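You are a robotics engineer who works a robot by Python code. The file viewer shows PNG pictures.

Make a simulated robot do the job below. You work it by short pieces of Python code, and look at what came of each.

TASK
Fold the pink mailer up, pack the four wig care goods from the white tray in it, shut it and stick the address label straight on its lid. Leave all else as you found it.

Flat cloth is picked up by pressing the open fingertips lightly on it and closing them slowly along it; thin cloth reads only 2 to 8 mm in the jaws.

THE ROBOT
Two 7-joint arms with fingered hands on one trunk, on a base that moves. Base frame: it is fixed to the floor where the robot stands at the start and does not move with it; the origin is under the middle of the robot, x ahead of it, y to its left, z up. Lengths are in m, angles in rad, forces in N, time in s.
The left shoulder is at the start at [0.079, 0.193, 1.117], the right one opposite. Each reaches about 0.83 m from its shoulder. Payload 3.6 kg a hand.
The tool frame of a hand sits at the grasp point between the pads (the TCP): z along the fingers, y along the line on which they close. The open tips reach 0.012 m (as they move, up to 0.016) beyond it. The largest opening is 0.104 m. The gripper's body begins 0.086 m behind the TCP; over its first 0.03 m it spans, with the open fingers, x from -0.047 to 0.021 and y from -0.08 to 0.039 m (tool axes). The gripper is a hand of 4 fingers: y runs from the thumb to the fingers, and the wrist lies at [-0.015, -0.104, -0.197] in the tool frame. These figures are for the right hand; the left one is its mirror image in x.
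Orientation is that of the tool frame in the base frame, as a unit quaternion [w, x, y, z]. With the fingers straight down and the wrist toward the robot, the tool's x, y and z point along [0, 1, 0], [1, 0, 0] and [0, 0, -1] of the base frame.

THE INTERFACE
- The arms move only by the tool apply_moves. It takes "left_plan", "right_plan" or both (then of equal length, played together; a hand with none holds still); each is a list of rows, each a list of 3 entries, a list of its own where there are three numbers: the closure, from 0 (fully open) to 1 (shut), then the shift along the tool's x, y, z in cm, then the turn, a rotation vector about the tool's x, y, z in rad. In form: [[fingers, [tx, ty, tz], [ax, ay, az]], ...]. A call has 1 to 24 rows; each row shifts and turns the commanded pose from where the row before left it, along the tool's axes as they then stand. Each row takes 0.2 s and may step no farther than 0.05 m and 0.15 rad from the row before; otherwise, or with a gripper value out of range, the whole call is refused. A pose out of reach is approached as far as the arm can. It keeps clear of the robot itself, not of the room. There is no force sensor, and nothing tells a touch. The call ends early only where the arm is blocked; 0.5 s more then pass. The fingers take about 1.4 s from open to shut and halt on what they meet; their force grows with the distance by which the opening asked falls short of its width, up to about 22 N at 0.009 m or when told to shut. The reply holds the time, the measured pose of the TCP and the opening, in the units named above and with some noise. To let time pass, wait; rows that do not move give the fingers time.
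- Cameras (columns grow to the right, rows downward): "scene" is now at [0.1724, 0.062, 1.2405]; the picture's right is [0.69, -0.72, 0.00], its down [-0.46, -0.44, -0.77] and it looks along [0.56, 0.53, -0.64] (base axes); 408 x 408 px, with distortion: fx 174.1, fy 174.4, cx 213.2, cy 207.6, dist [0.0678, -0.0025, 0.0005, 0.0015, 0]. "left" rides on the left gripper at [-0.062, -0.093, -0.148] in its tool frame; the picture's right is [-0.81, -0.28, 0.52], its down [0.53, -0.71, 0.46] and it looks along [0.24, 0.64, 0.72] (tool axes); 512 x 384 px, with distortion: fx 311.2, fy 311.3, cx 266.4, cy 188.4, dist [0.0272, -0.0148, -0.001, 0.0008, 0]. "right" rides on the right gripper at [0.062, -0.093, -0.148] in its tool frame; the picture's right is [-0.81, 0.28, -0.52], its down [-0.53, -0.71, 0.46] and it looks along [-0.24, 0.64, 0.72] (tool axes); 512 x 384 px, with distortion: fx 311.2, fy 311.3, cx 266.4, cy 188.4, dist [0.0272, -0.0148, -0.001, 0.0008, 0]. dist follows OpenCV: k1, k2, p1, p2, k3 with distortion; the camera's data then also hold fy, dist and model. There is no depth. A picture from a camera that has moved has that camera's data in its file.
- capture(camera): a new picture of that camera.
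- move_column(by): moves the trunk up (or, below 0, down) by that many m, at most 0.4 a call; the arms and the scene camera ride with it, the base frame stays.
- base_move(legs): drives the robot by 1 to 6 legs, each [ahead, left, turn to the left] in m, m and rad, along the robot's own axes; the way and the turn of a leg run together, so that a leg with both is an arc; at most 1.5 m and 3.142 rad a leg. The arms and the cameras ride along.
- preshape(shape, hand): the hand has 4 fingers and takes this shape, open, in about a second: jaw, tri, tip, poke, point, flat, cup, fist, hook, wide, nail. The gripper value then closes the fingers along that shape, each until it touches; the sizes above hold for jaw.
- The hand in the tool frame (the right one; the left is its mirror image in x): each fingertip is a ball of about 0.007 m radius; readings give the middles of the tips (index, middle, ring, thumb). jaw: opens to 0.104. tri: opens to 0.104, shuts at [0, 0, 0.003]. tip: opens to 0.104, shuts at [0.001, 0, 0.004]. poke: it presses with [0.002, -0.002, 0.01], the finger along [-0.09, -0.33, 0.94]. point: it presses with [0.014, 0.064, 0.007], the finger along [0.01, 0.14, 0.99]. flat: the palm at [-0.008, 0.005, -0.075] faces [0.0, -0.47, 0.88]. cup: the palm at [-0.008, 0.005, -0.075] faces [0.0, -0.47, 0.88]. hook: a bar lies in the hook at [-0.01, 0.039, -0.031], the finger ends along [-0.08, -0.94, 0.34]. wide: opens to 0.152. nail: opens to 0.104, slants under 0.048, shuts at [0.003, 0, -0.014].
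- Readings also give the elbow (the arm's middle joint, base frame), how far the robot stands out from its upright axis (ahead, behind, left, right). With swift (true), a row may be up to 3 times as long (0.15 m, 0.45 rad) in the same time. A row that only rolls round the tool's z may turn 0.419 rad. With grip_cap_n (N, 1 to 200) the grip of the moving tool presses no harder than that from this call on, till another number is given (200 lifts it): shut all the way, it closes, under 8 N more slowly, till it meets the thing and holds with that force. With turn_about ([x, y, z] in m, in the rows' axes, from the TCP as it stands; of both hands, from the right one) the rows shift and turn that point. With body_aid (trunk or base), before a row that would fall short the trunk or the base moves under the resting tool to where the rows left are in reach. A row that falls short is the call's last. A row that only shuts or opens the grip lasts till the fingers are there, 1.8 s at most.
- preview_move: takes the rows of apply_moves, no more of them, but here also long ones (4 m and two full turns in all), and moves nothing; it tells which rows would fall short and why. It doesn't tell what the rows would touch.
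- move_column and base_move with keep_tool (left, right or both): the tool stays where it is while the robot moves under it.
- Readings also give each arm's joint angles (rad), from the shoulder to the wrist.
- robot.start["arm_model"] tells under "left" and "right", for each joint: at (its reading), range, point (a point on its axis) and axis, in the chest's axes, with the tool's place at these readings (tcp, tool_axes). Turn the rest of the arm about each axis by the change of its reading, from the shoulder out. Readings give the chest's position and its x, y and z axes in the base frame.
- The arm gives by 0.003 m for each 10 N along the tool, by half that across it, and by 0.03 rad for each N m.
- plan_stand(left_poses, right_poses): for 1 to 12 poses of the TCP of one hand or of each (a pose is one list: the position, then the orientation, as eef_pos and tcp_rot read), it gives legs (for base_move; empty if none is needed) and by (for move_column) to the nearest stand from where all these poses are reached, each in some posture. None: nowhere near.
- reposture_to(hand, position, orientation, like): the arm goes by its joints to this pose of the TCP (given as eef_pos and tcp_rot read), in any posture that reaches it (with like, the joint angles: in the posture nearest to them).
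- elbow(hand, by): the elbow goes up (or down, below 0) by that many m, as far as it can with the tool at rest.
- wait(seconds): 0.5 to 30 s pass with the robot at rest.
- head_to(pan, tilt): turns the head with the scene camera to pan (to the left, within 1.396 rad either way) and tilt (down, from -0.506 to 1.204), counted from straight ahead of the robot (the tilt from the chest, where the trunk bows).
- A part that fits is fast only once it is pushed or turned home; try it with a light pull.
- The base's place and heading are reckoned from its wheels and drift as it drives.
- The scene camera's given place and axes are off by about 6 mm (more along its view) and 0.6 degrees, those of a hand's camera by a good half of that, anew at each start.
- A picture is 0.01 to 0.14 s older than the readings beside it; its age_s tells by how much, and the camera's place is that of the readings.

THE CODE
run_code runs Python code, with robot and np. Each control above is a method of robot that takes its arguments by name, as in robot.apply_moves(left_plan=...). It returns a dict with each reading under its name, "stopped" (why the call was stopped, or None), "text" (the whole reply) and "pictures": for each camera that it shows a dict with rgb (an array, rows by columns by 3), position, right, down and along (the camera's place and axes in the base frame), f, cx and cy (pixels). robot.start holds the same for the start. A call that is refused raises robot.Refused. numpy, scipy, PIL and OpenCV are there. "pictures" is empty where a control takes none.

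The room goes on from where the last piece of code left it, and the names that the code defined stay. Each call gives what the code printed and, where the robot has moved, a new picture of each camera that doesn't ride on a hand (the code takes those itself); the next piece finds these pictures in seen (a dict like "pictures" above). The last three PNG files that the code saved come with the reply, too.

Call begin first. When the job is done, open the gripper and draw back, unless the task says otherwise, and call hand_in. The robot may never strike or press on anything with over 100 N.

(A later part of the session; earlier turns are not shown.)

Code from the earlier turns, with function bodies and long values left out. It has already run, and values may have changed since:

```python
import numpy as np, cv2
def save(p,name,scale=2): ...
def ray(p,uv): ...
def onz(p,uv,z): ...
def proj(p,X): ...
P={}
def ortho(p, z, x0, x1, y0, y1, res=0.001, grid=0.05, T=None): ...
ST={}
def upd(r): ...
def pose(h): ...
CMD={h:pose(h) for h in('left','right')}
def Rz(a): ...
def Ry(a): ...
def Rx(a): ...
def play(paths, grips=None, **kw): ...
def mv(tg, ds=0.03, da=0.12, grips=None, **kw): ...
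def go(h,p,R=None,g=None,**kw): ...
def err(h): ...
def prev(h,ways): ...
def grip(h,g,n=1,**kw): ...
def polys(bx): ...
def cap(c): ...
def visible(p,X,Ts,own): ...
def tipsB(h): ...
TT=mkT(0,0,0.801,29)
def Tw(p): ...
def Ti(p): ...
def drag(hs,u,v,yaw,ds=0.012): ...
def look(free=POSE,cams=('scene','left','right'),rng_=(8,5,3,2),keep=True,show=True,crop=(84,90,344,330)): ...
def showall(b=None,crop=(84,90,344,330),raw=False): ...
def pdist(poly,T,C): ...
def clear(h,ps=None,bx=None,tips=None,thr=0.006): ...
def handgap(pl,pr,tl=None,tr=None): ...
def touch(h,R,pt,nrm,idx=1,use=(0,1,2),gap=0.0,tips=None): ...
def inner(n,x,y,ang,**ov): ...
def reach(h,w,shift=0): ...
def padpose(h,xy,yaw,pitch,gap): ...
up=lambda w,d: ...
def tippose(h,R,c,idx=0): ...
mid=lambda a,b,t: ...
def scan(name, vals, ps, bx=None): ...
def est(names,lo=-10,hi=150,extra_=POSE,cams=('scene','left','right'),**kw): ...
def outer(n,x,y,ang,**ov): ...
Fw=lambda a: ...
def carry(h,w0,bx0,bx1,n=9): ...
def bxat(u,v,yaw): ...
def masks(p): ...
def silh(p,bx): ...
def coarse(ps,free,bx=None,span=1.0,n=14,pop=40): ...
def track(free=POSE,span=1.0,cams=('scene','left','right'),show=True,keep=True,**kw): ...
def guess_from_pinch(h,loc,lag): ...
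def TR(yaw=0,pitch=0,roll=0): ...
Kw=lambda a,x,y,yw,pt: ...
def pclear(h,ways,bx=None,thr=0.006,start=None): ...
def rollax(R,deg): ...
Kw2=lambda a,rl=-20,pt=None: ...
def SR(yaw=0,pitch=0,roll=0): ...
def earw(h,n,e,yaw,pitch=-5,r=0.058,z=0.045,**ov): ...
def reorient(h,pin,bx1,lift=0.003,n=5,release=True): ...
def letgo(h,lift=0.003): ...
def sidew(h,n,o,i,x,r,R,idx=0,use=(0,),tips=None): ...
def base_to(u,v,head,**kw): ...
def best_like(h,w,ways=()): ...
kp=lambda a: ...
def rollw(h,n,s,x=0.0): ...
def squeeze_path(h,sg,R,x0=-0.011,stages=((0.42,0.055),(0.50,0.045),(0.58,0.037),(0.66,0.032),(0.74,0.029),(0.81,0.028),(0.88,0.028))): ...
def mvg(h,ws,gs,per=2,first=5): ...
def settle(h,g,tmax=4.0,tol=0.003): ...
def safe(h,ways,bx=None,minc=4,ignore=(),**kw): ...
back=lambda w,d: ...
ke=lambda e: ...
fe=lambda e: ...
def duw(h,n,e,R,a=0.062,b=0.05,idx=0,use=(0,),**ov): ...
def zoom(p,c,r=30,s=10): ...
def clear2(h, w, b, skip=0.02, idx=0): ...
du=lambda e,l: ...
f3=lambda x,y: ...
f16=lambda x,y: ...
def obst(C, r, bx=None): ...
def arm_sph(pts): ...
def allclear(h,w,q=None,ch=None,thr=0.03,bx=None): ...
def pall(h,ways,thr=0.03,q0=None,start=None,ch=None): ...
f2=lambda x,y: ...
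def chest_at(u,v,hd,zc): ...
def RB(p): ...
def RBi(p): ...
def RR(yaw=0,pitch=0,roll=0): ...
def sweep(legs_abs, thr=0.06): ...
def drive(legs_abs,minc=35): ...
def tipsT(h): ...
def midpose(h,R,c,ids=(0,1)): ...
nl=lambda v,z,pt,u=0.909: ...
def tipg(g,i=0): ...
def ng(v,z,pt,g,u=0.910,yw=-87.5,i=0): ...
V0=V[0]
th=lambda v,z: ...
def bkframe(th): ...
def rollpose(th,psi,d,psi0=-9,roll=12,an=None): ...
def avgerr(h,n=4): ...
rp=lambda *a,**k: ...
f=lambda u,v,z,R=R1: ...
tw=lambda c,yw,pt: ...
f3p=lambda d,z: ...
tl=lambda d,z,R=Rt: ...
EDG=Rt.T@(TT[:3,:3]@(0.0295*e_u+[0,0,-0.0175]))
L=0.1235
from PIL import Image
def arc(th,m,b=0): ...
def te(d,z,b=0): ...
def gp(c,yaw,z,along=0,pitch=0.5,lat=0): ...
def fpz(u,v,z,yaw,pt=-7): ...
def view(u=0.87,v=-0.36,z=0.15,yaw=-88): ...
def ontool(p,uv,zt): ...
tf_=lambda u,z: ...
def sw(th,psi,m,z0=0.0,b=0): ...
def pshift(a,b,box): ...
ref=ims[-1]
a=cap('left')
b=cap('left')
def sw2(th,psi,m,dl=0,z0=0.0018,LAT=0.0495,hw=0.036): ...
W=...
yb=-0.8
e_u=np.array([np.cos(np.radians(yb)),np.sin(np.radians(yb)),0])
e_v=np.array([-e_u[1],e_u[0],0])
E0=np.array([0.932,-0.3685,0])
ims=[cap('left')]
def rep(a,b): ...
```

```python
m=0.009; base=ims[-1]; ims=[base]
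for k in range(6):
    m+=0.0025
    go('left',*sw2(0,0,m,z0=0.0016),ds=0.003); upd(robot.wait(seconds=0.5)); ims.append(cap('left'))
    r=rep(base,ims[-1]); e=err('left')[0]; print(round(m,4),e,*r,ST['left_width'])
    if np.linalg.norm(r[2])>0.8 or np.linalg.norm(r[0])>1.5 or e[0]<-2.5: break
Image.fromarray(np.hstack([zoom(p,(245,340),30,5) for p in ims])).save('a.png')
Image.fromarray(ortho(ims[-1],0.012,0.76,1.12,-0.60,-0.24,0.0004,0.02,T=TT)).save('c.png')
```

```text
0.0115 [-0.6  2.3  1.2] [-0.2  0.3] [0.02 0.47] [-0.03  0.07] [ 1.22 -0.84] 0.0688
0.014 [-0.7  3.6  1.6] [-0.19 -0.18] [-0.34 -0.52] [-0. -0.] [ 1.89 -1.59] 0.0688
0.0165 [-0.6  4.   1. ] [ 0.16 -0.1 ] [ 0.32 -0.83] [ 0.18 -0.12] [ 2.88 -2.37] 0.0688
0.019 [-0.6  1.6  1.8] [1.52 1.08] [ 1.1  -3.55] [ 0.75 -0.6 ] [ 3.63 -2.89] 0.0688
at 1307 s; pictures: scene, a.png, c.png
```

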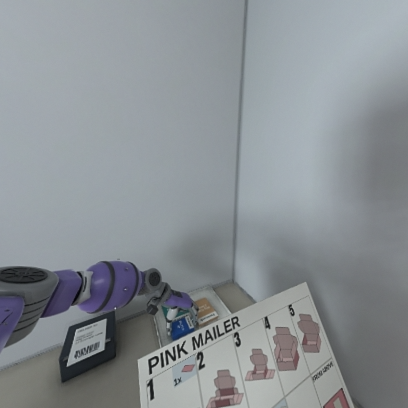

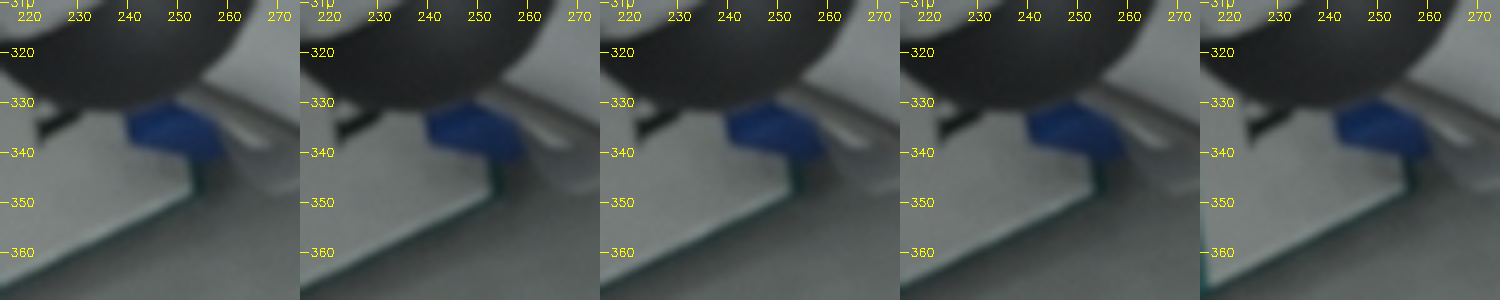

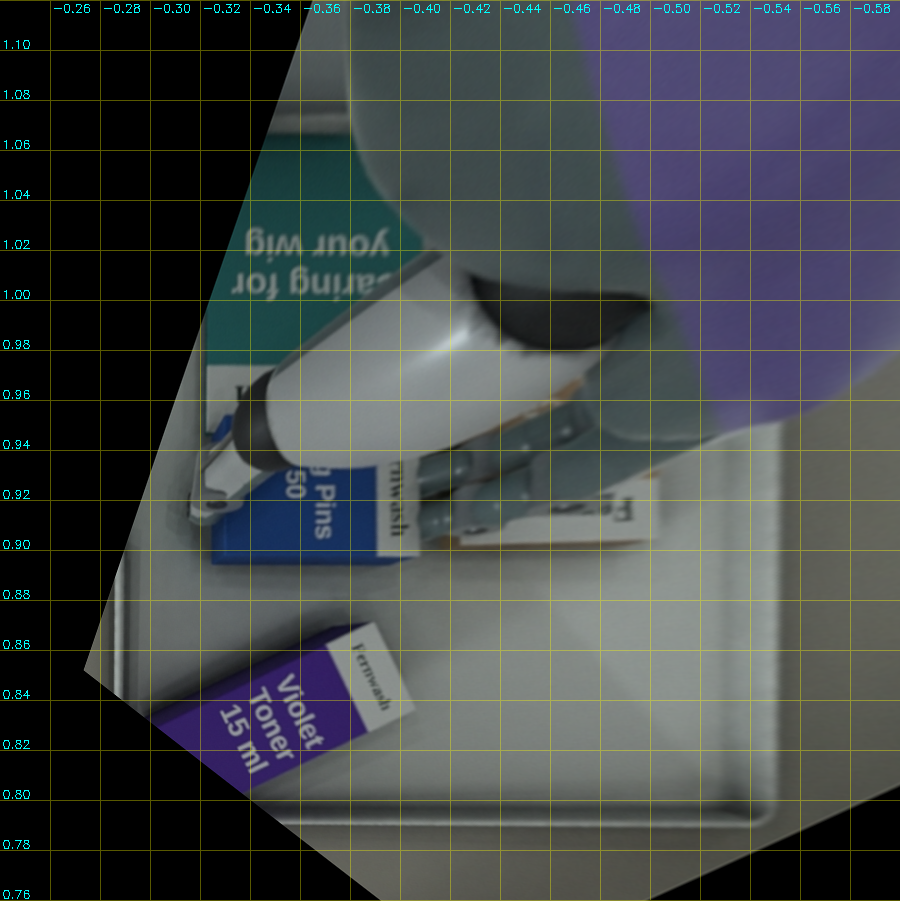

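```python
def cshift(a,b):
    try: return pshift(a,b,(225,338,262,365))
    except: return np.array([99,99])
go('left',*sw2(0,0,0.021,z0=0.0016),ds=0.003); b0=cap('left'); ims=[b0]; print(rep(base,b0))
for th,m in((2,0.0215),(5,0.022),(8,0.0225),(11,0.023),(14,0.0235)):
    go('left',*sw2(th,0,m),ds=0.003); ims.append(cap('left'))
    c=cshift(ims[-2],ims[-1]); print(th,err('left')[0],c,pshift(base,ims[-1],(255,200,300,280)))
    if np.linalg.norm(c)>3.5: break
Image.fromarray(np.hstack([zoom(p,(245,340),25,6) for p in ims])).save('a.png'); save(ims[-1],'b.png')
```

```text
(array([1.98, 1.74], dtype=float32), array([ 1.29, -5.64], dtype=float32), array([ 1.18, -1.18], dtype=float32), array([ 2.8 , -2.63], dtype=float32))
2 [-2.   1.8  1.2] [ 2.52 -0.57] [ 0.74 -1.43]
5 [-1.9  2.6 -0.4] [1.16 0.3 ] [ 0.71 -1.2 ]
8 [-1.3  2.8  1.7] [1.48 0.  ] [ 0.61 -1.27]
11 [-4.1  2.   1.7] [ 1.43 -0.2 ] [ 0.48 -1.63]
14 [-3.   1.   1.3] [ 2.97 -0.3 ] [ 0.62 -1.89]
at 1312 s; pictures: scene, a.png, b.png
```

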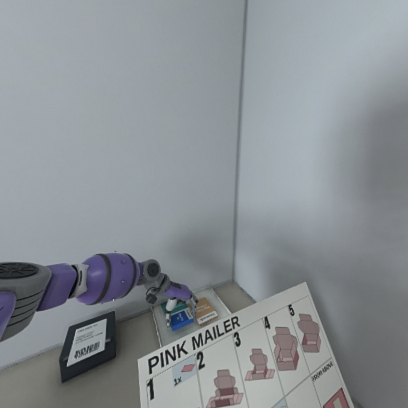

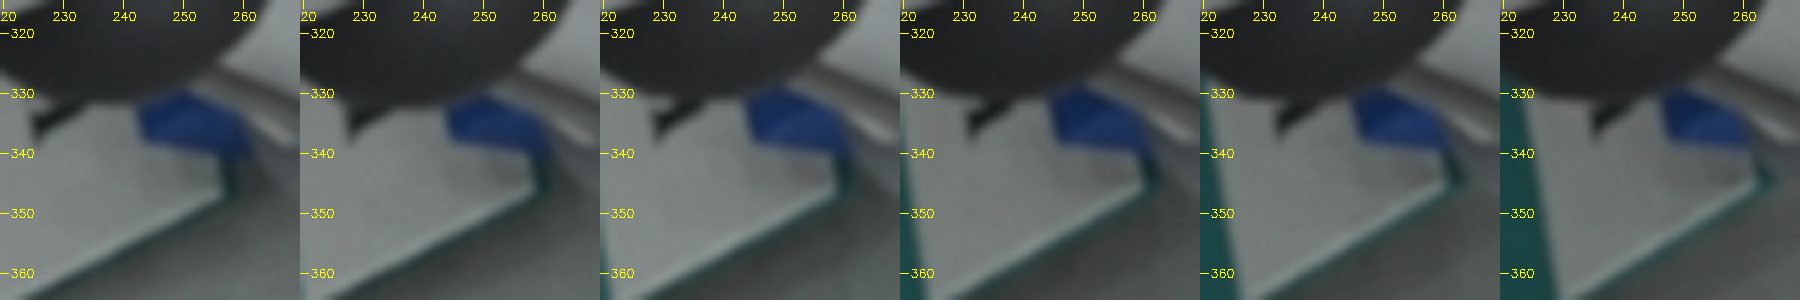

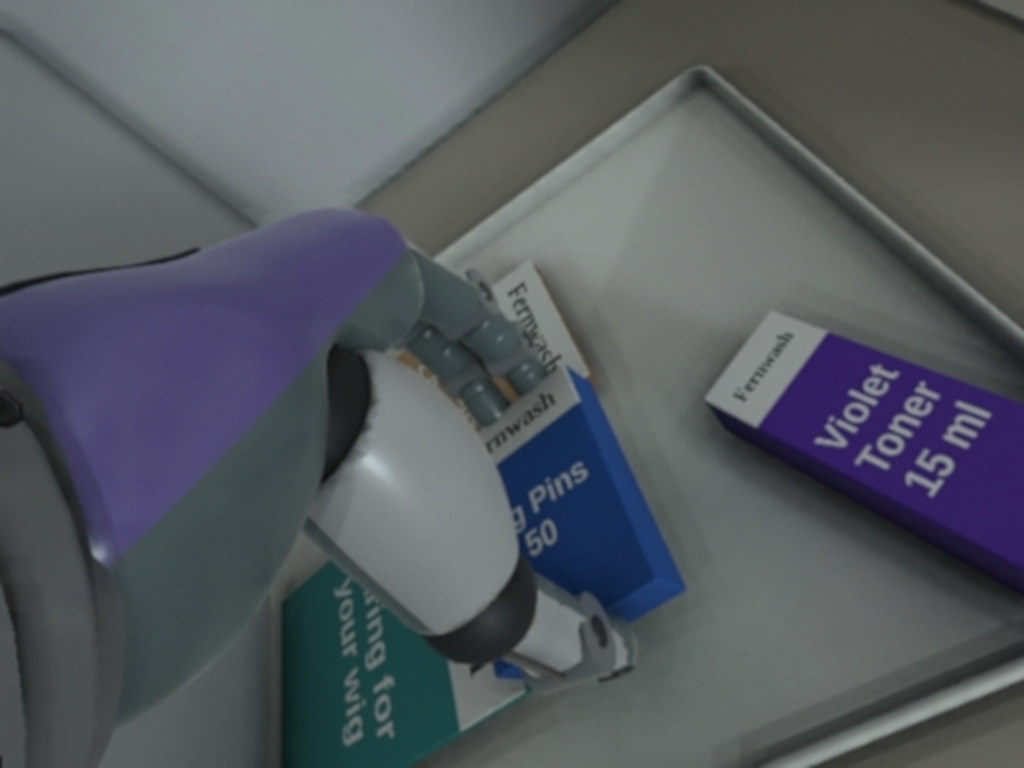

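```python
ims=[ims[-1]]
for th,ps,m,dl in((16.5,0,0.0235,1.5),(17.5,3,0.0237,2.5),(18,6.5,0.024,2.5),(18,10,0.024,2.5),(18,14,0.024,2.5),(18,18,0.024,2.5)):
    go('left',*sw2(th,ps,m,dl),ds=0.004); ims.append(cap('left'))
    c=cshift(ims[-2],ims[-1]); print(th,ps,err('left')[0],c,pshift(base,ims[-1],(255,200,300,280)))
    if np.linalg.norm(c)>5: break
Image.fromarray(np.hstack([zoom(p,(250,340),30,4) for p in ims])).save('a.png'); save(ims[-1],'b.png')
P['s']=cap('scene'); Image.fromarray(zoom(P['s'],(190,310),45,9)).save('c.png')
```

```text
16.5 0 [-2.2  1.6  2.4] [ 0.48 -1.57] [-0.07 -1.47]
17.5 3 [-2.7  2.7  1.3] [-3.09  1.36] [-0.47  0.48]
18 6.5 [-2.7  2.9  1.6] [1.8 0.2] [ 0.02 -0.2 ]
18 10 [-1.4  1.8  2.6] [ 1.96 -0.05] [ 0.54 -0.67]
18 14 [-1.8  2.5  2.9] [-0.6   1.26] [ 1.74 -1.65]
18 18 [-2.   2.8  0.9] [-0.16 -0.22] [ 0.33 -0.85]
at 1318 s; pictures: scene, a.png, b.png, c.png
```

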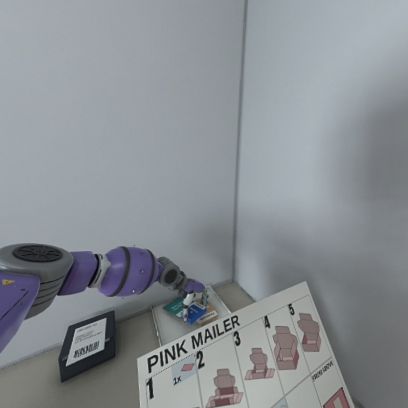

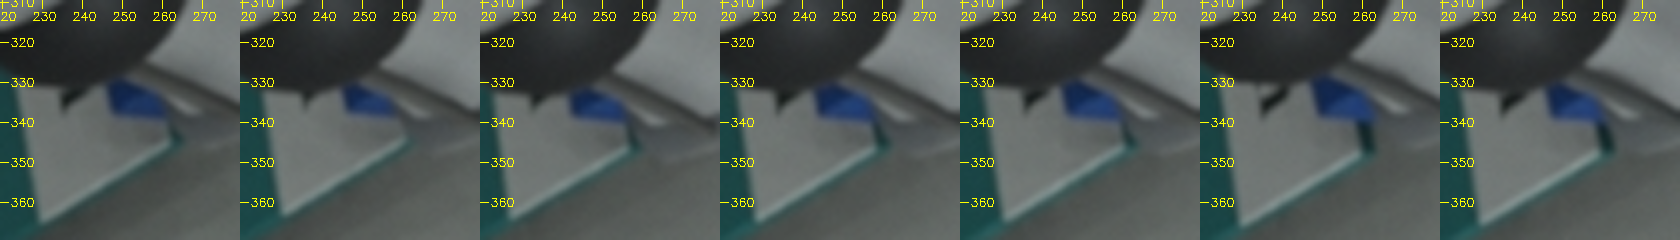

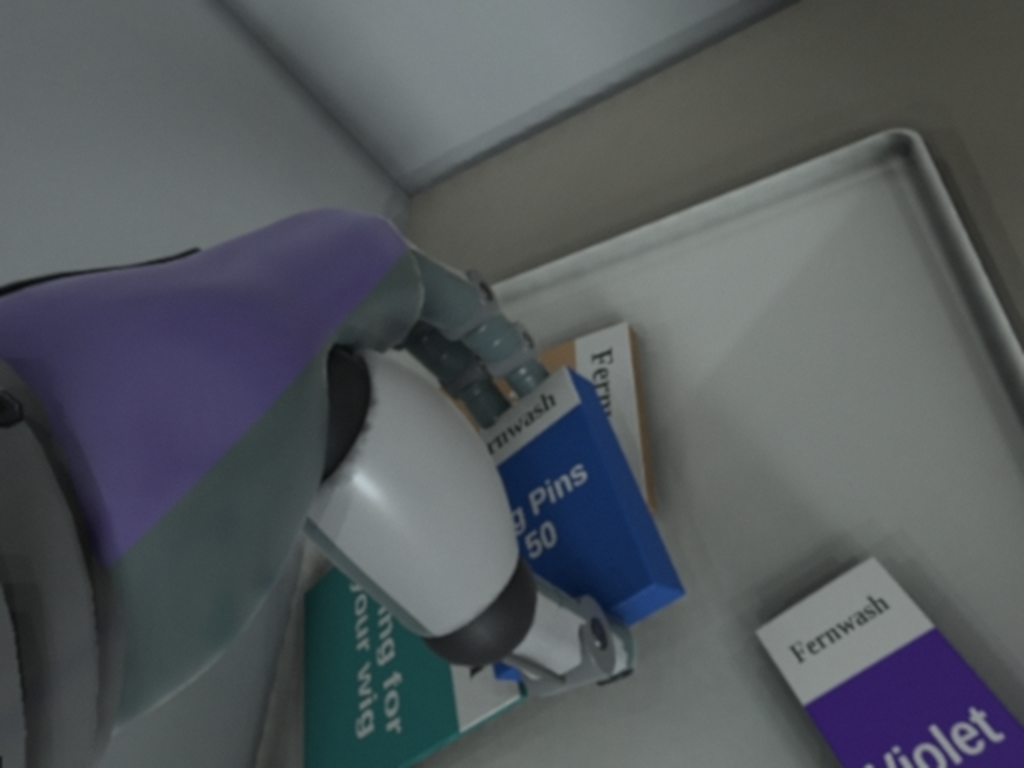

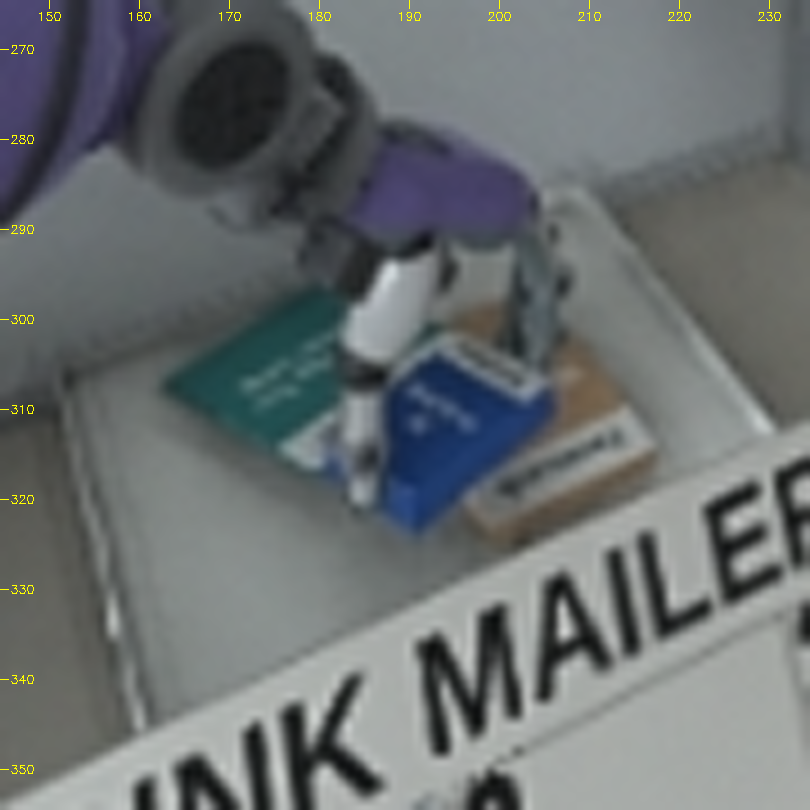

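```python
steps=[(18,22,0.024,2.5),(18,26,0.024,2.5),(18,30,0.024,2.5),(18,33,0.024,2.5),(18,36,0.024,2.5)]
print(pall('left',[sw2(*s) for s in steps],0.05)); print(prev('left',[sw2(*s) for s in steps])[:60])
ims=[ims[-1]]
for s in steps:
    go('left',*sw2(*s),ds=0.004); ims.append(cap('left'))
    c=cshift(ims[-2],ims[-1]); print(s,err('left')[0],c,pshift(base,ims[-1],(255,200,300,280)))
    if np.linalg.norm(c)>5: break
Image.fromarray(np.hstack([zoom(p,(250,340),30,4) for p in ims])).save('a.png'); save(ims[-1],'b.png')
P['s']=cap('scene'); Image.fromarray(zoom(P['s'],(190,310),45,9)).save('c.png')
```

```text
({'table': ('f1', 46, 0)}, 0.41, array([ 2.12,  0.92, -2.16,  1.21,  1.32, -0.54,  0.78]))
every row is in reach
left fingertips at the last pose, as n
(18, 22, 0.024, 2.5) [-1.4  1.4  3.5] [-0.97  0.39] [ 0.21 -0.61]
(18, 26, 0.024, 2.5) [-0.8  1.4  4.2] [ 2.19 -0.28] [ 0.27 -0.69]
(18, 30, 0.024, 2.5) [-2.2  4.7  3.6] [-2.08 -0.33] [-0.47  0.04]
(18, 33, 0.024, 2.5) [-0.1  3.7  2.2] [99 99] [-0.19 -0.09]
at 1322 s; pictures: scene, a.png, b.png, c.png
```

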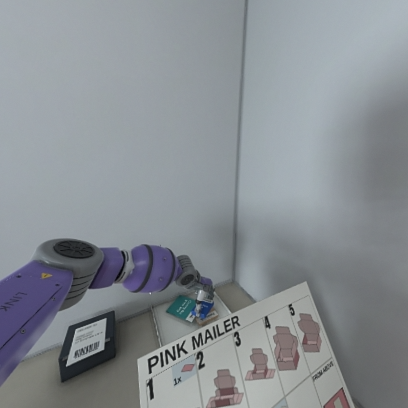

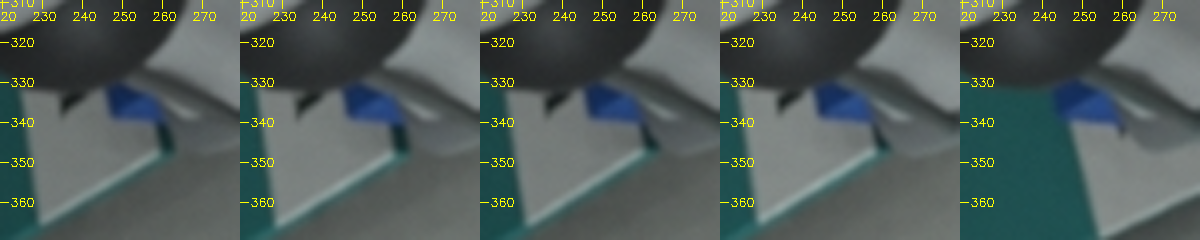

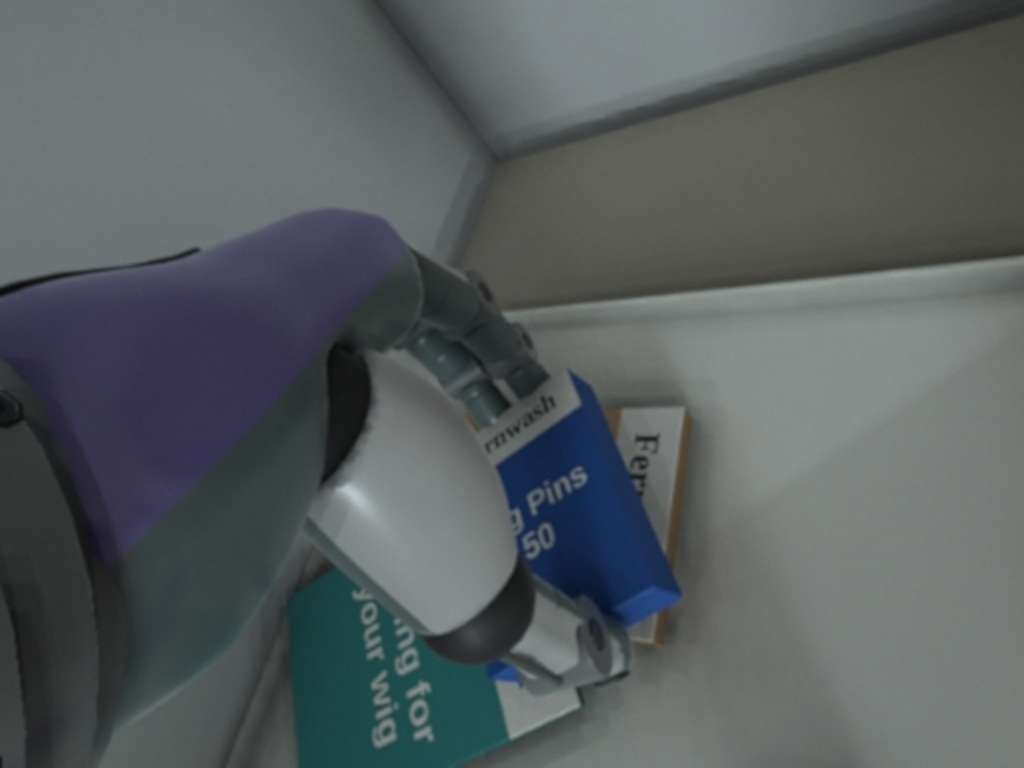

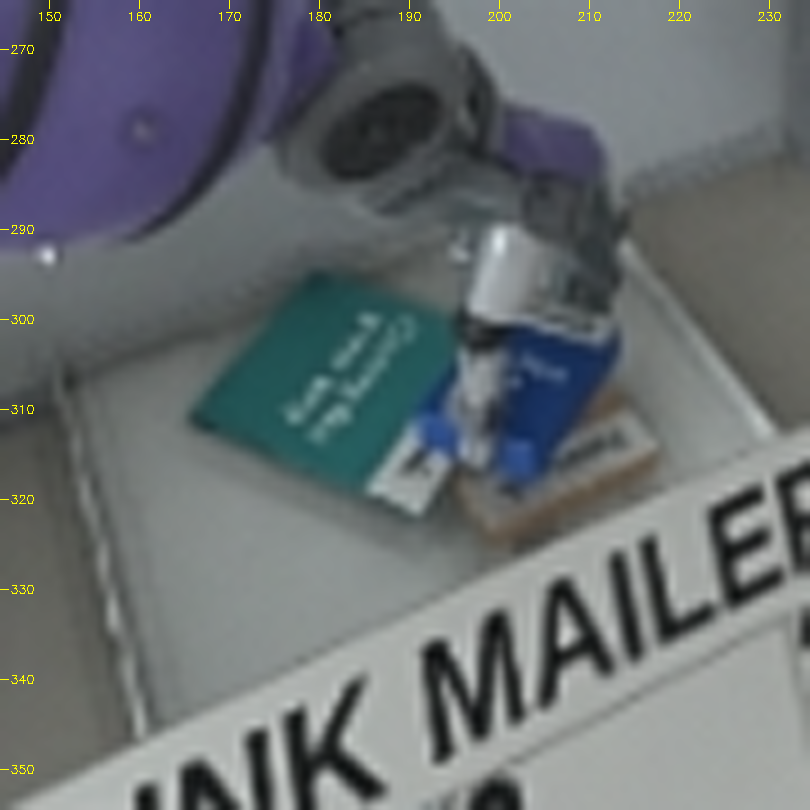

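```python
go('left',*up(CMD['left'],0.025),ds=0.01)
Rf=TR(-88.5,0.5); tf_=lambda u,z:(Tw([u,-0.465,0.0175+z]),Rf)
ways=[(Tw([0.86,-0.45,0.08]),Rf),tf_(0.835,0.045),tf_(0.835,0.006)]
print(pall('left',ways,0.04)); s=prev('left',ways); assert s.startswith('every'),s
mv({'left':ways[:2]}); upd(robot.wait(seconds=0.5))
P['l']=cap('left'); save(P['l'],'a.png')
Image.fromarray(ortho(P['l'],0.012,0.74,1.10,-0.60,-0.24,0.0004,0.02,T=TT)).save('b.png')
pl,Rl=pose('left'); p=P['l']
print([np.round(ontool(p,f2(*uv),zt),4) for uv,zt in(((680,598),0.015),((655,585),-0.003),((566,370),-0.003))])
```

```text
({'table': ('f1', 12, 2)}, 0.5, array([ 1.95,  0.99, -1.98,  1.34,  1.78, -0.44, -0.21]))
[array([-0.0241, -0.0377,  0.015 ]), array([-0.0241, -0.0384, -0.003 ]), array([-0.0254,  0.0332, -0.003 ])]
at 1325 s; pictures: scene, a.png, b.png
```

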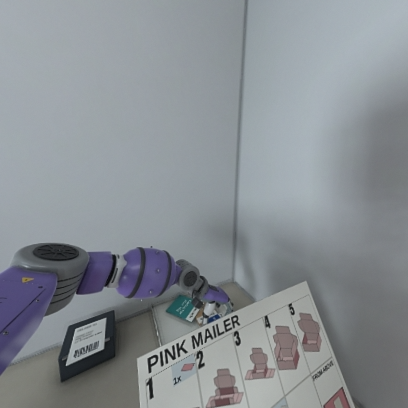

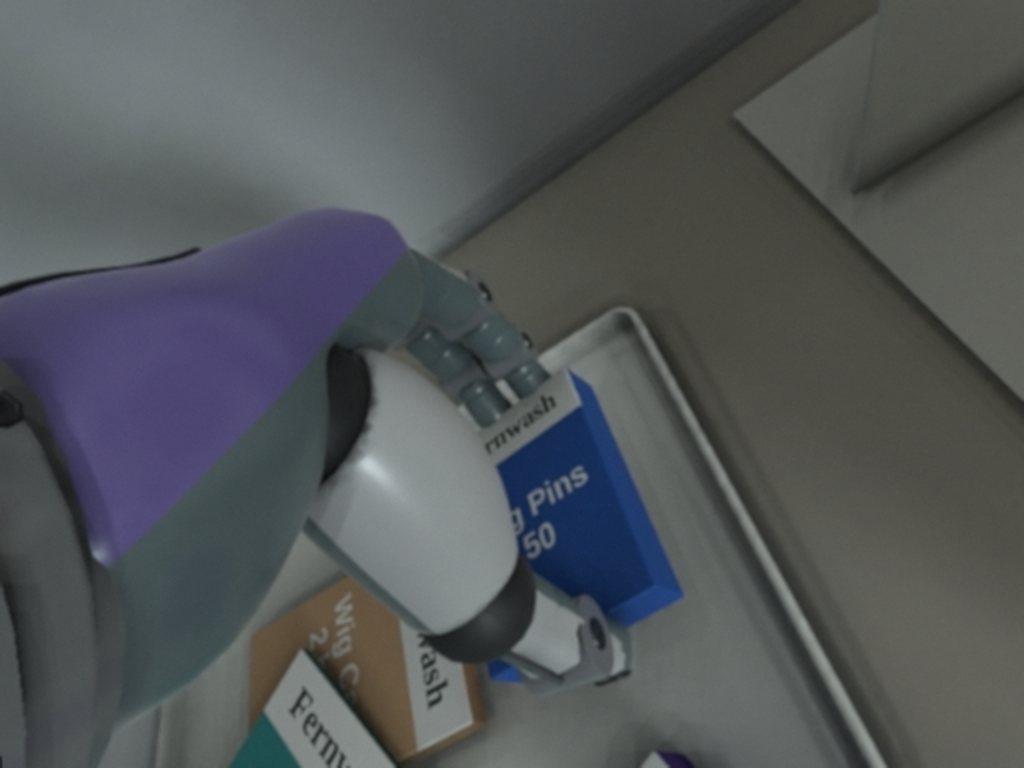

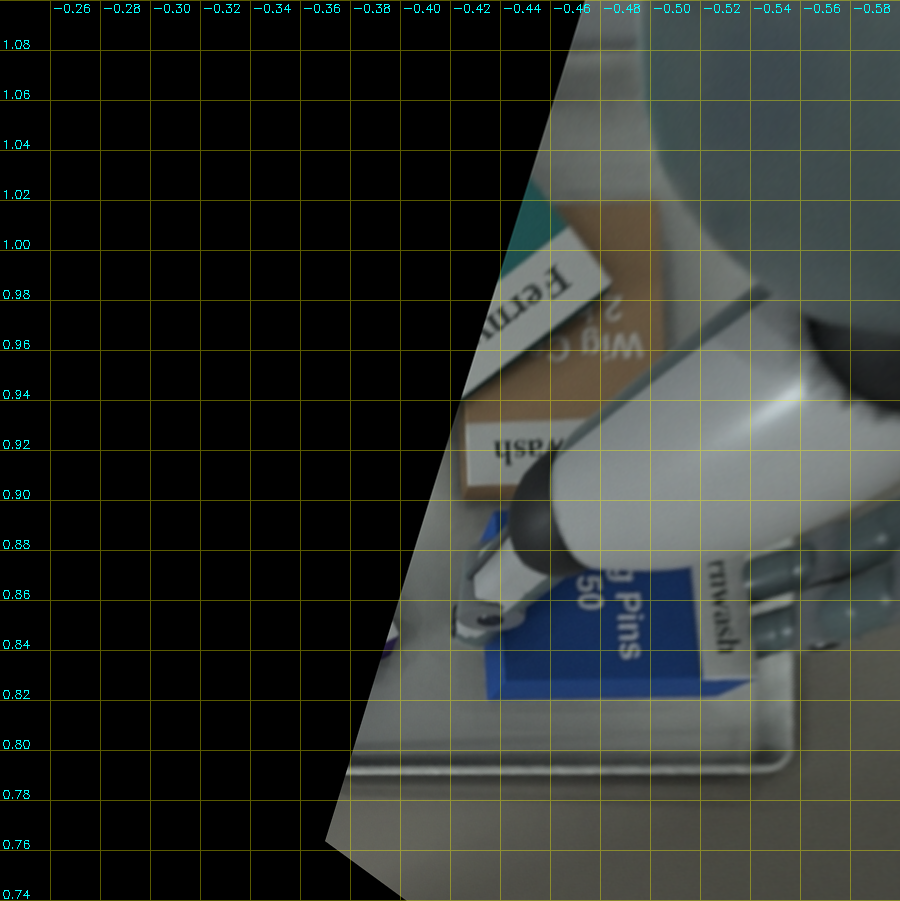

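```python
def ony(p,uv,yt):
    pl,Rl=pose('left'); d=Rl.T@ray(p,[uv])[0]; o=Rl.T@(p['position']-pl); return o+d*(yt-o[1])/d[1]
Image.fromarray(np.hstack([zoom(P['l'],(325,295),20,15),zoom(P['l'],(252,335),20,15)])).save('a.png')
for nm,uv in(('nb',(681,596)),('nt',(657,583)),('ft',(491,677)),('fb',(521,682)),('old nb',(678,600)),('old fb',(516,679))):
    print(nm,np.round(ony(p,f2(*uv),-0.038),4))
```

```text
nb [-0.0249 -0.038   0.0132]
nt [-0.0246 -0.038  -0.0024]
ft [ 0.0278 -0.038   0.0013]
fb [ 0.0273 -0.038   0.0153]
old nb [-0.0234 -0.038   0.0148]
old fb [ 0.0264 -0.038   0.0114]
at 1325 s; pictures: a.png
```

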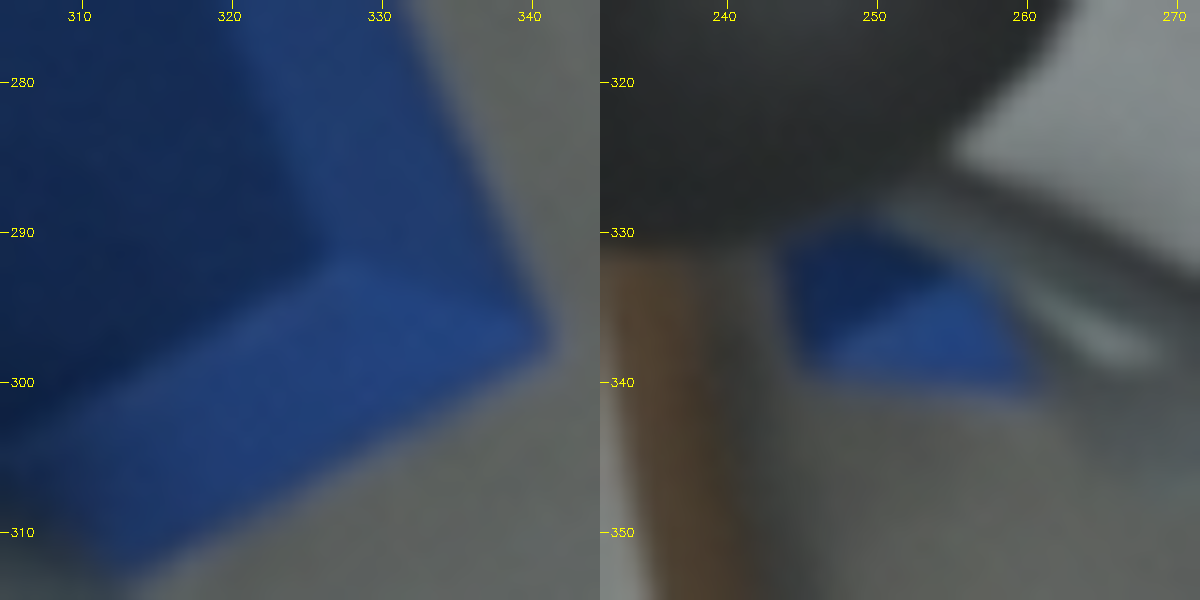

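```python
Rf=TR(-86.9,0.5,4); tf_=lambda u,z,v=-0.459:(Tw([u,v,0.0175+z]),Rf)
mv({'left':[tf_(0.828,0.03)]}); mv({'left':[tf_(0.828,0.0035)]},ds=0.008); print(err('left')[0])
mv({'left':[tf_(0.779,0.0035,-0.457)]},ds=0.004); print(err('left')[0])
mv({'left':[tf_(0.784,0.004,-0.457),tf_(0.788,0.045),(Tw([0.83,-0.36,0.15]),TR(-80,0,4))]},ds=0.02); upd(robot.wait(seconds=0.5))
P['l']=cap('left'); save(P['l'],'a.png')
Image.fromarray(np.hstack([ortho(p,0.011,0.70,1.07,-0.60,-0.24,res=0.0005,grid=0.02,T=TT) for p in(V0,P['l'])])).save('b.png')
```

```text
[-0.3  2.9  2.9]
[0.9 4.4 3.8]
at 1333 s; pictures: scene, a.png, b.png
```

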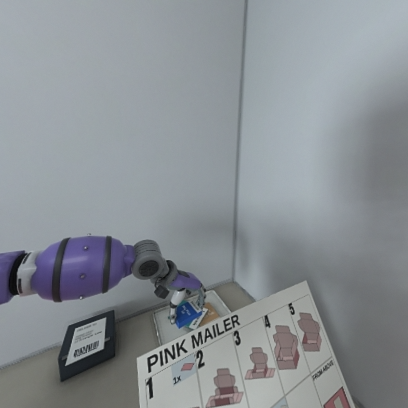

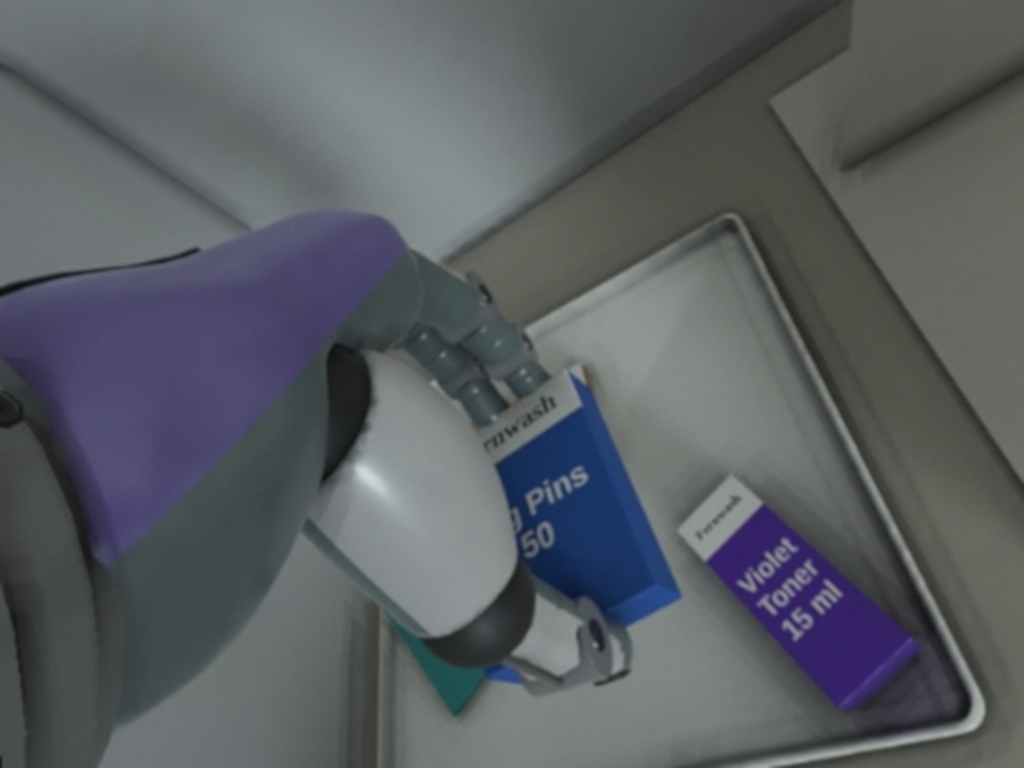

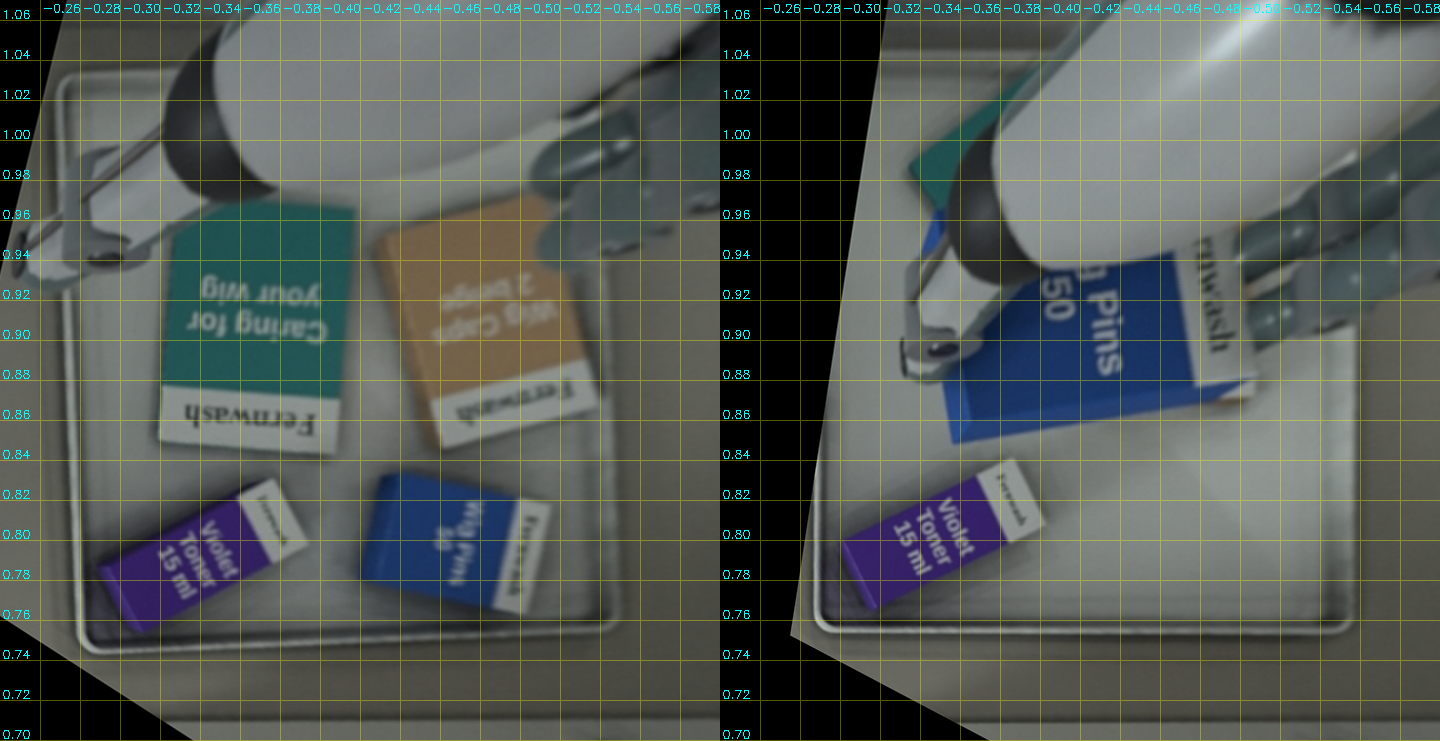

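```python
Rf=TR(-88,0.5,3.5)
mv({'left':[(Tw([0.812,-0.468,0.07]),Rf)]}); mv({'left':[(Tw([0.812,-0.468,0.0185]),Rf)]},ds=0.007); print(err('left')[0])
grip('left',0.1,n=2); upd(robot.wait(seconds=0.5))
go('left',*up(CMD['left'],0.05),ds=0.015); grip('left',0.0,n=1)
VV=[]
for w in((Tw([0.93,-0.37,0.13]),TR(-60,0)),(Tw([0.90,-0.345,0.11]),TR(-45,0))):
    print(pall('left',[w],0.04)); safe('left',[w],ignore=('card',)); upd(robot.wait(seconds=0.5)); VV.append(cap('left'))
save(VV[0],'a.png'); save(VV[1],'b.png')
```

```text
[-0.8  4.4  3.6]
({}, 0.52, array([ 2.26,  1.32, -2.02,  1.55,  1.39, -0.72,  0.4 ]))
({}, 0.48, array([ 2.3 ,  1.39, -2.08,  1.8 ,  1.01, -0.86,  0.99]))
at 1349 s; pictures: scene, a.png, b.png
```

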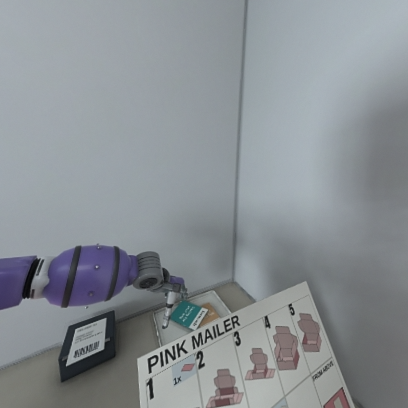

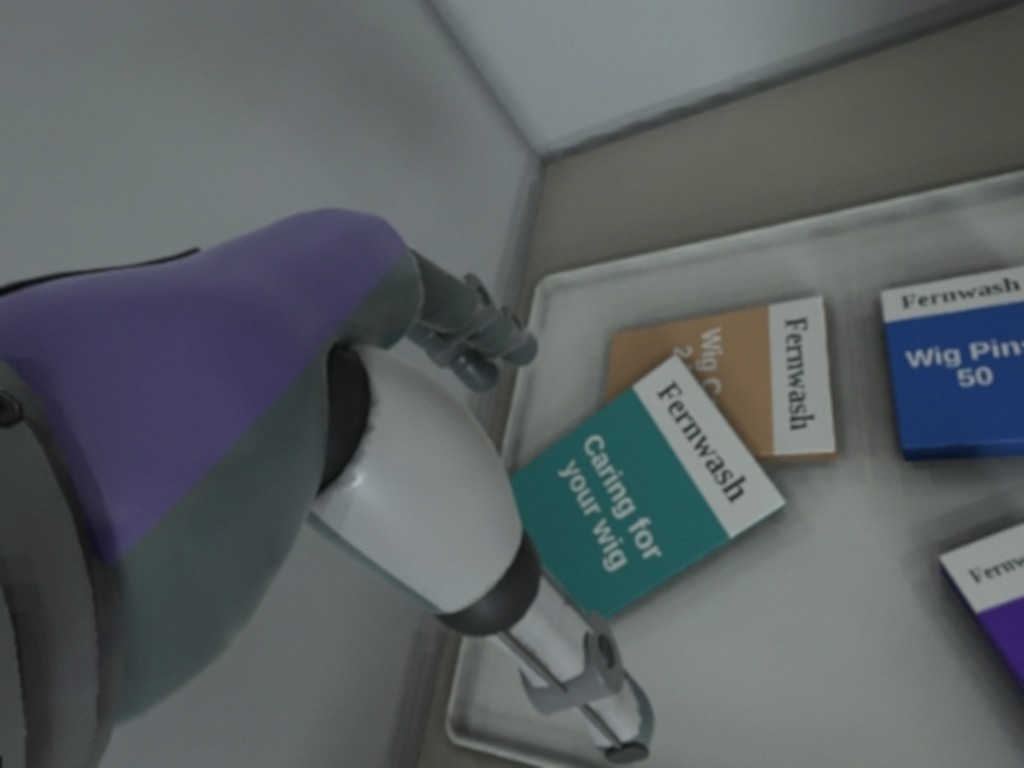

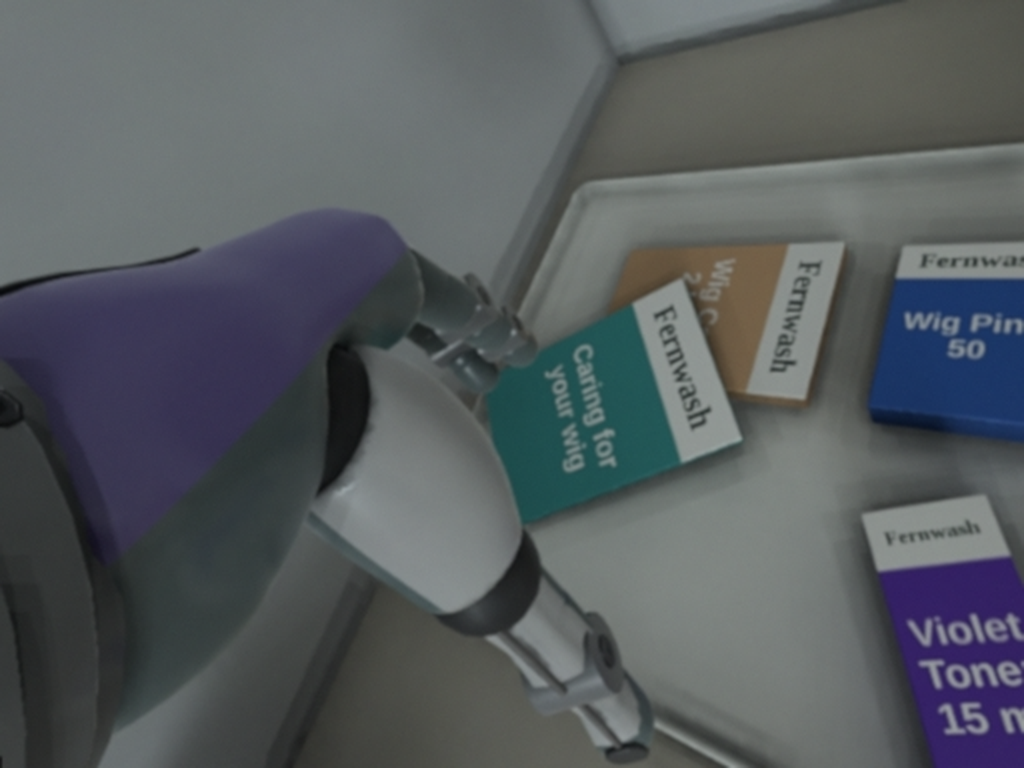

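```python
from scipy.optimize import least_squares
BW=0.0895; LB=0.1235-0.0285
obs=[(0,(L,0),(673,355)),(0,(L,BW),(785,502)),(0,(LB,0),(633,386)),(0,(LB,BW),(729,539)),(0,(0,0),(511,476)),(0,(0,BW),(606,620)),
     (1,(L,0),(684,280)),(1,(L,BW),(742,440)),(1,(LB,0),(632,303)),(1,(LB,BW),(682,462))]
def bkT(x):
    R=Rz(x[3])@Ry(x[4])@Rx(x[5]); return lambda a,b,c=0: x[:3]+R@[-(a-L/2),b-BW/2,c],R
def res(x):
    f,_=bkT(x); r=[]
    for k,ab,uv in obs: r+=list(proj(VV[k],Tw(f(*ab)))[0]-np.array(f2(*uv)))
    r.append((f(0,BW)[2]-0.0075)*1000)
    return r
s=least_squares(res,[0.96,-0.40,0.016,30,5,-5]); print(np.round(s.x,4),np.round(s.fun,1))
fb,Rb=bkT(s.x)
for ab in((0,0),(0,BW),(L,0),(L,BW),(0.08,0),(0.08,BW),(0.095,0),(0.095,BW)): print(ab,np.round(fb(*ab),4))
for k,uvs in((0,[(822,297),(836,452),(613,334)]),(1,[(845,242),(806,398),(633,250)])):
    print([np.round(Ti(onz(VV[k],[f2(*uv)],Tw([0,0,0.016])[2])[0]),4) for uv in uvs])
```

```text
[ 9.60000e-01 -4.07800e-01  1.34000e-02  3.17747e+01  1.07164e+01
 -5.24060e+00] [  4.   -5.1   2.5  -2.4   2.2  -2.6   2.2  -2.2  -0.3   5.  -16.6  10.7
   0.2  -4.1   0.   -1.4   1.8  -0.9  -0.1   0.3  -9.6]
(0, 0) [ 1.0357 -0.4134  0.006 ]
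(0, 0.0895) [ 0.9875 -0.3384 -0.0021]
(0.1235, 0) [ 0.9326 -0.4773  0.0289]
(0.1235, 0.0895) [ 0.8843 -0.4023  0.0209]
(0.08, 0) [ 0.9689 -0.4548  0.0208]
(0.08, 0.0895) [ 0.9207 -0.3798  0.0128]
(0.095, 0) [ 0.9564 -0.4625  0.0236]
(0.095, 0.0895) [ 0.9081 -0.3875  0.0156]
[array([ 0.8706, -0.5014,  0.016 ]), array([ 0.8674, -0.4233,  0.016 ]), array([ 0.9782, -0.4987,  0.016 ])]
[array([ 0.869 , -0.5036,  0.016 ]), array([ 0.8662, -0.4259,  0.016 ]), array([ 0.9761, -0.5001,  0.016 ])]
at 1349 s; pictures: none, as the robot has not moved
```

```python
obs=[o for o in obs if o[1]!=(0,BW)]
s=least_squares(res,[0.96,-0.40,0.016,30,5,-5]); print(np.round(s.x,4),np.round(s.fun,1))
fb,Rb=bkT(s.x)
for ab in((0,0),(0,BW),(L,0),(L,BW),(0.08,0),(0.08,BW),(0.095,0),(0.095,BW)): print(ab,np.round(fb(*ab),4))
ims=[]
for p in VV:
    im=cv2.resize(p['rgb'],None,fx=2,fy=2,interpolation=cv2.INTER_CUBIC)
    pts=(proj(p,np.array([Tw(fb(*ab)) for ab in((0,0),(0,BW),(L,BW),(L,0))]))*2+0.5).round().astype(np.int32); cv2.polylines(im,[pts],True,(255,255,0),1); ims.append(im[230:700,430:900])
Image.fromarray(np.hstack(ims)).save('a.png')
```

```text
[ 9.62700e-01 -4.07300e-01  1.40000e-02  3.21694e+01  5.19710e+00
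 -3.79500e+00] [ 4.2 -2.1  0.7 -1.   1.5 -0.8 -0.3 -1.6 -5.3  4.4  0.6 -0.7 -1.3 -0.1
  1.3  0.9 -2.3  0.5 -2. ]
(0, 0) [ 1.0388 -0.4123  0.0114]
(0, 0.0895) [ 0.9908 -0.3369  0.0055]
(0.1235, 0) [ 0.9347 -0.4777  0.0226]
(0.1235, 0.0895) [ 0.8867 -0.4024  0.0167]
(0.08, 0) [ 0.9713 -0.4547  0.0186]
(0.08, 0.0895) [ 0.9233 -0.3794  0.0127]
(0.095, 0) [ 0.9587 -0.4626  0.02  ]
(0.095, 0.0895) [ 0.9107 -0.3873  0.0141]
at 1349 s; pictures: a.png
```

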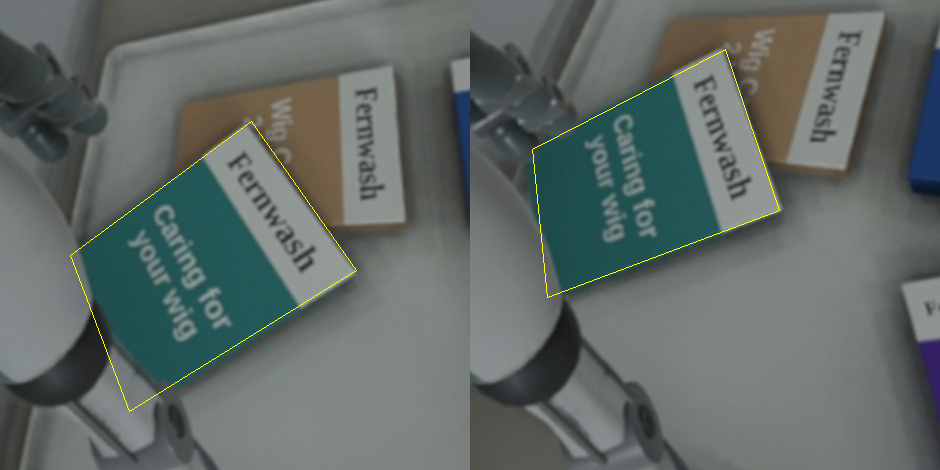

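```python
obs=[o for o in obs if o[1]!=(0,0)]
def res(x):
    f,R=bkT(x); r=[]
    for k,ab,uv in obs: r+=list(proj(VV[k],Tw(f(*ab)))[0]-np.array(f2(*uv)))
    r.append((f(0,BW)[2]-0.007)*2000)
    for q in([0.972,-0.4215,0.016],[0.92,-0.423,0.016]): r.append(((np.array(q)-x[:3])@R[:,2]+0.003)*2000)
    return r
s=least_squares(res,[0.96,-0.40,0.016,30,5,-5]); print(np.round(s.x,4),np.round(s.fun,1))
fb,Rb=bkT(s.x)
for ab in((0,0),(0,BW),(L,0),(L,BW),(0.08,0),(0.08,BW),(0.095,0),(0.095,BW),(0.11,0),(0.11,BW)): print(ab,np.round(fb(*ab),4))
```

```text
[ 9.62200e-01 -4.05200e-01  1.64000e-02  3.34038e+01  4.27930e+00
 -5.84210e+00] [ 2.1 -2.   1.6 -0.5 -0.6 -0.4  0.7 -0.6 -1.8 -1.1 -0.5  0.5 -1.3  0.8
 -1.7  1.6  0.5  1.2  0.2]
(0, 0) [ 1.0384 -0.4083  0.0163]
(0, 0.0895) [ 0.9888 -0.3343  0.0073]
(0.1235, 0) [ 0.9356 -0.4761  0.0256]
(0.1235, 0.0895) [ 0.886  -0.4021  0.0165]
(0.08, 0) [ 0.9718 -0.4522  0.0223]
(0.08, 0.0895) [ 0.9222 -0.3782  0.0132]
(0.095, 0) [ 0.9593 -0.4604  0.0234]
(0.095, 0.0895) [ 0.9097 -0.3865  0.0144]
(0.11, 0) [ 0.9468 -0.4686  0.0246]
(0.11, 0.0895) [ 0.8972 -0.3947  0.0155]
at 1349 s; pictures: none, as the robot has not moved
```

```python
TF=np.array(ST['left_fingertips']); print(TF)
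yb_=Rz(33.4)@[0,1,0]; xb_=Rz(33.4)@[1,0,0]
def bg(dz,lat=0,xg=0.087,pt=6.5,rl=-4):
    R=TR(33.4-90,pt,rl); t=fb(xg,BW)+yb_*(0.007+0.005+lat); t[2]=0.012+dz
    return (Tw(t-[0,0.0025,0.002])-R@TF[3],R)
ways=[bg(0.05),bg(0.015),bg(0)]
print(pall('left',ways,0.04)); print([np.round(Ti(ways[-1][0]+ways[-1][1]@t),4) for t in TF])
mv({'left':ways[:1]}); mv({'left':ways[1:2]},ds=0.01); upd(robot.wait(seconds=0.5)); print(tipsT('left'),err('left'))
P['l']=cap('left'); save(P['l'],'a.png')
print([np.round(Rb.T@(t-fb(0,0)),4) for t in tipsT('left')])
```

```text
[[-0.01    0.0589  0.0036]
 [ 0.0091  0.0587  0.0038]
 [ 0.0251 -0.0075 -0.0564]
 [ 0.0001 -0.06    0.0011]]
({'table': ('th', 3, 2)}, 0.43, array([ 1.99,  1.06, -2.14,  1.25,  1.28, -0.25,  0.69]))
[array([ 0.9663, -0.479 ,  0.0217]), array([ 0.9822, -0.4685,  0.0201]), array([ 0.9592, -0.3969,  0.0712]), array([ 0.9098, -0.3745,  0.01  ])]
[[ 0.9674 -0.474   0.0391]
 [ 0.9832 -0.4635  0.0375]
 [ 0.96   -0.3921  0.0888]
 [ 0.9103 -0.3698  0.0279]] (array([-1.7,  4.6,  2.6]), array([0. , 0.3, 0.3]))
[array([-0.0969, -0.0173,  0.0139]), array([-0.0778, -0.0172,  0.0137]), array([-0.0618,  0.0494,  0.0734]), array([-0.0864,  0.1016,  0.0155])]
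at 1352 s; pictures: scene, a.png
```

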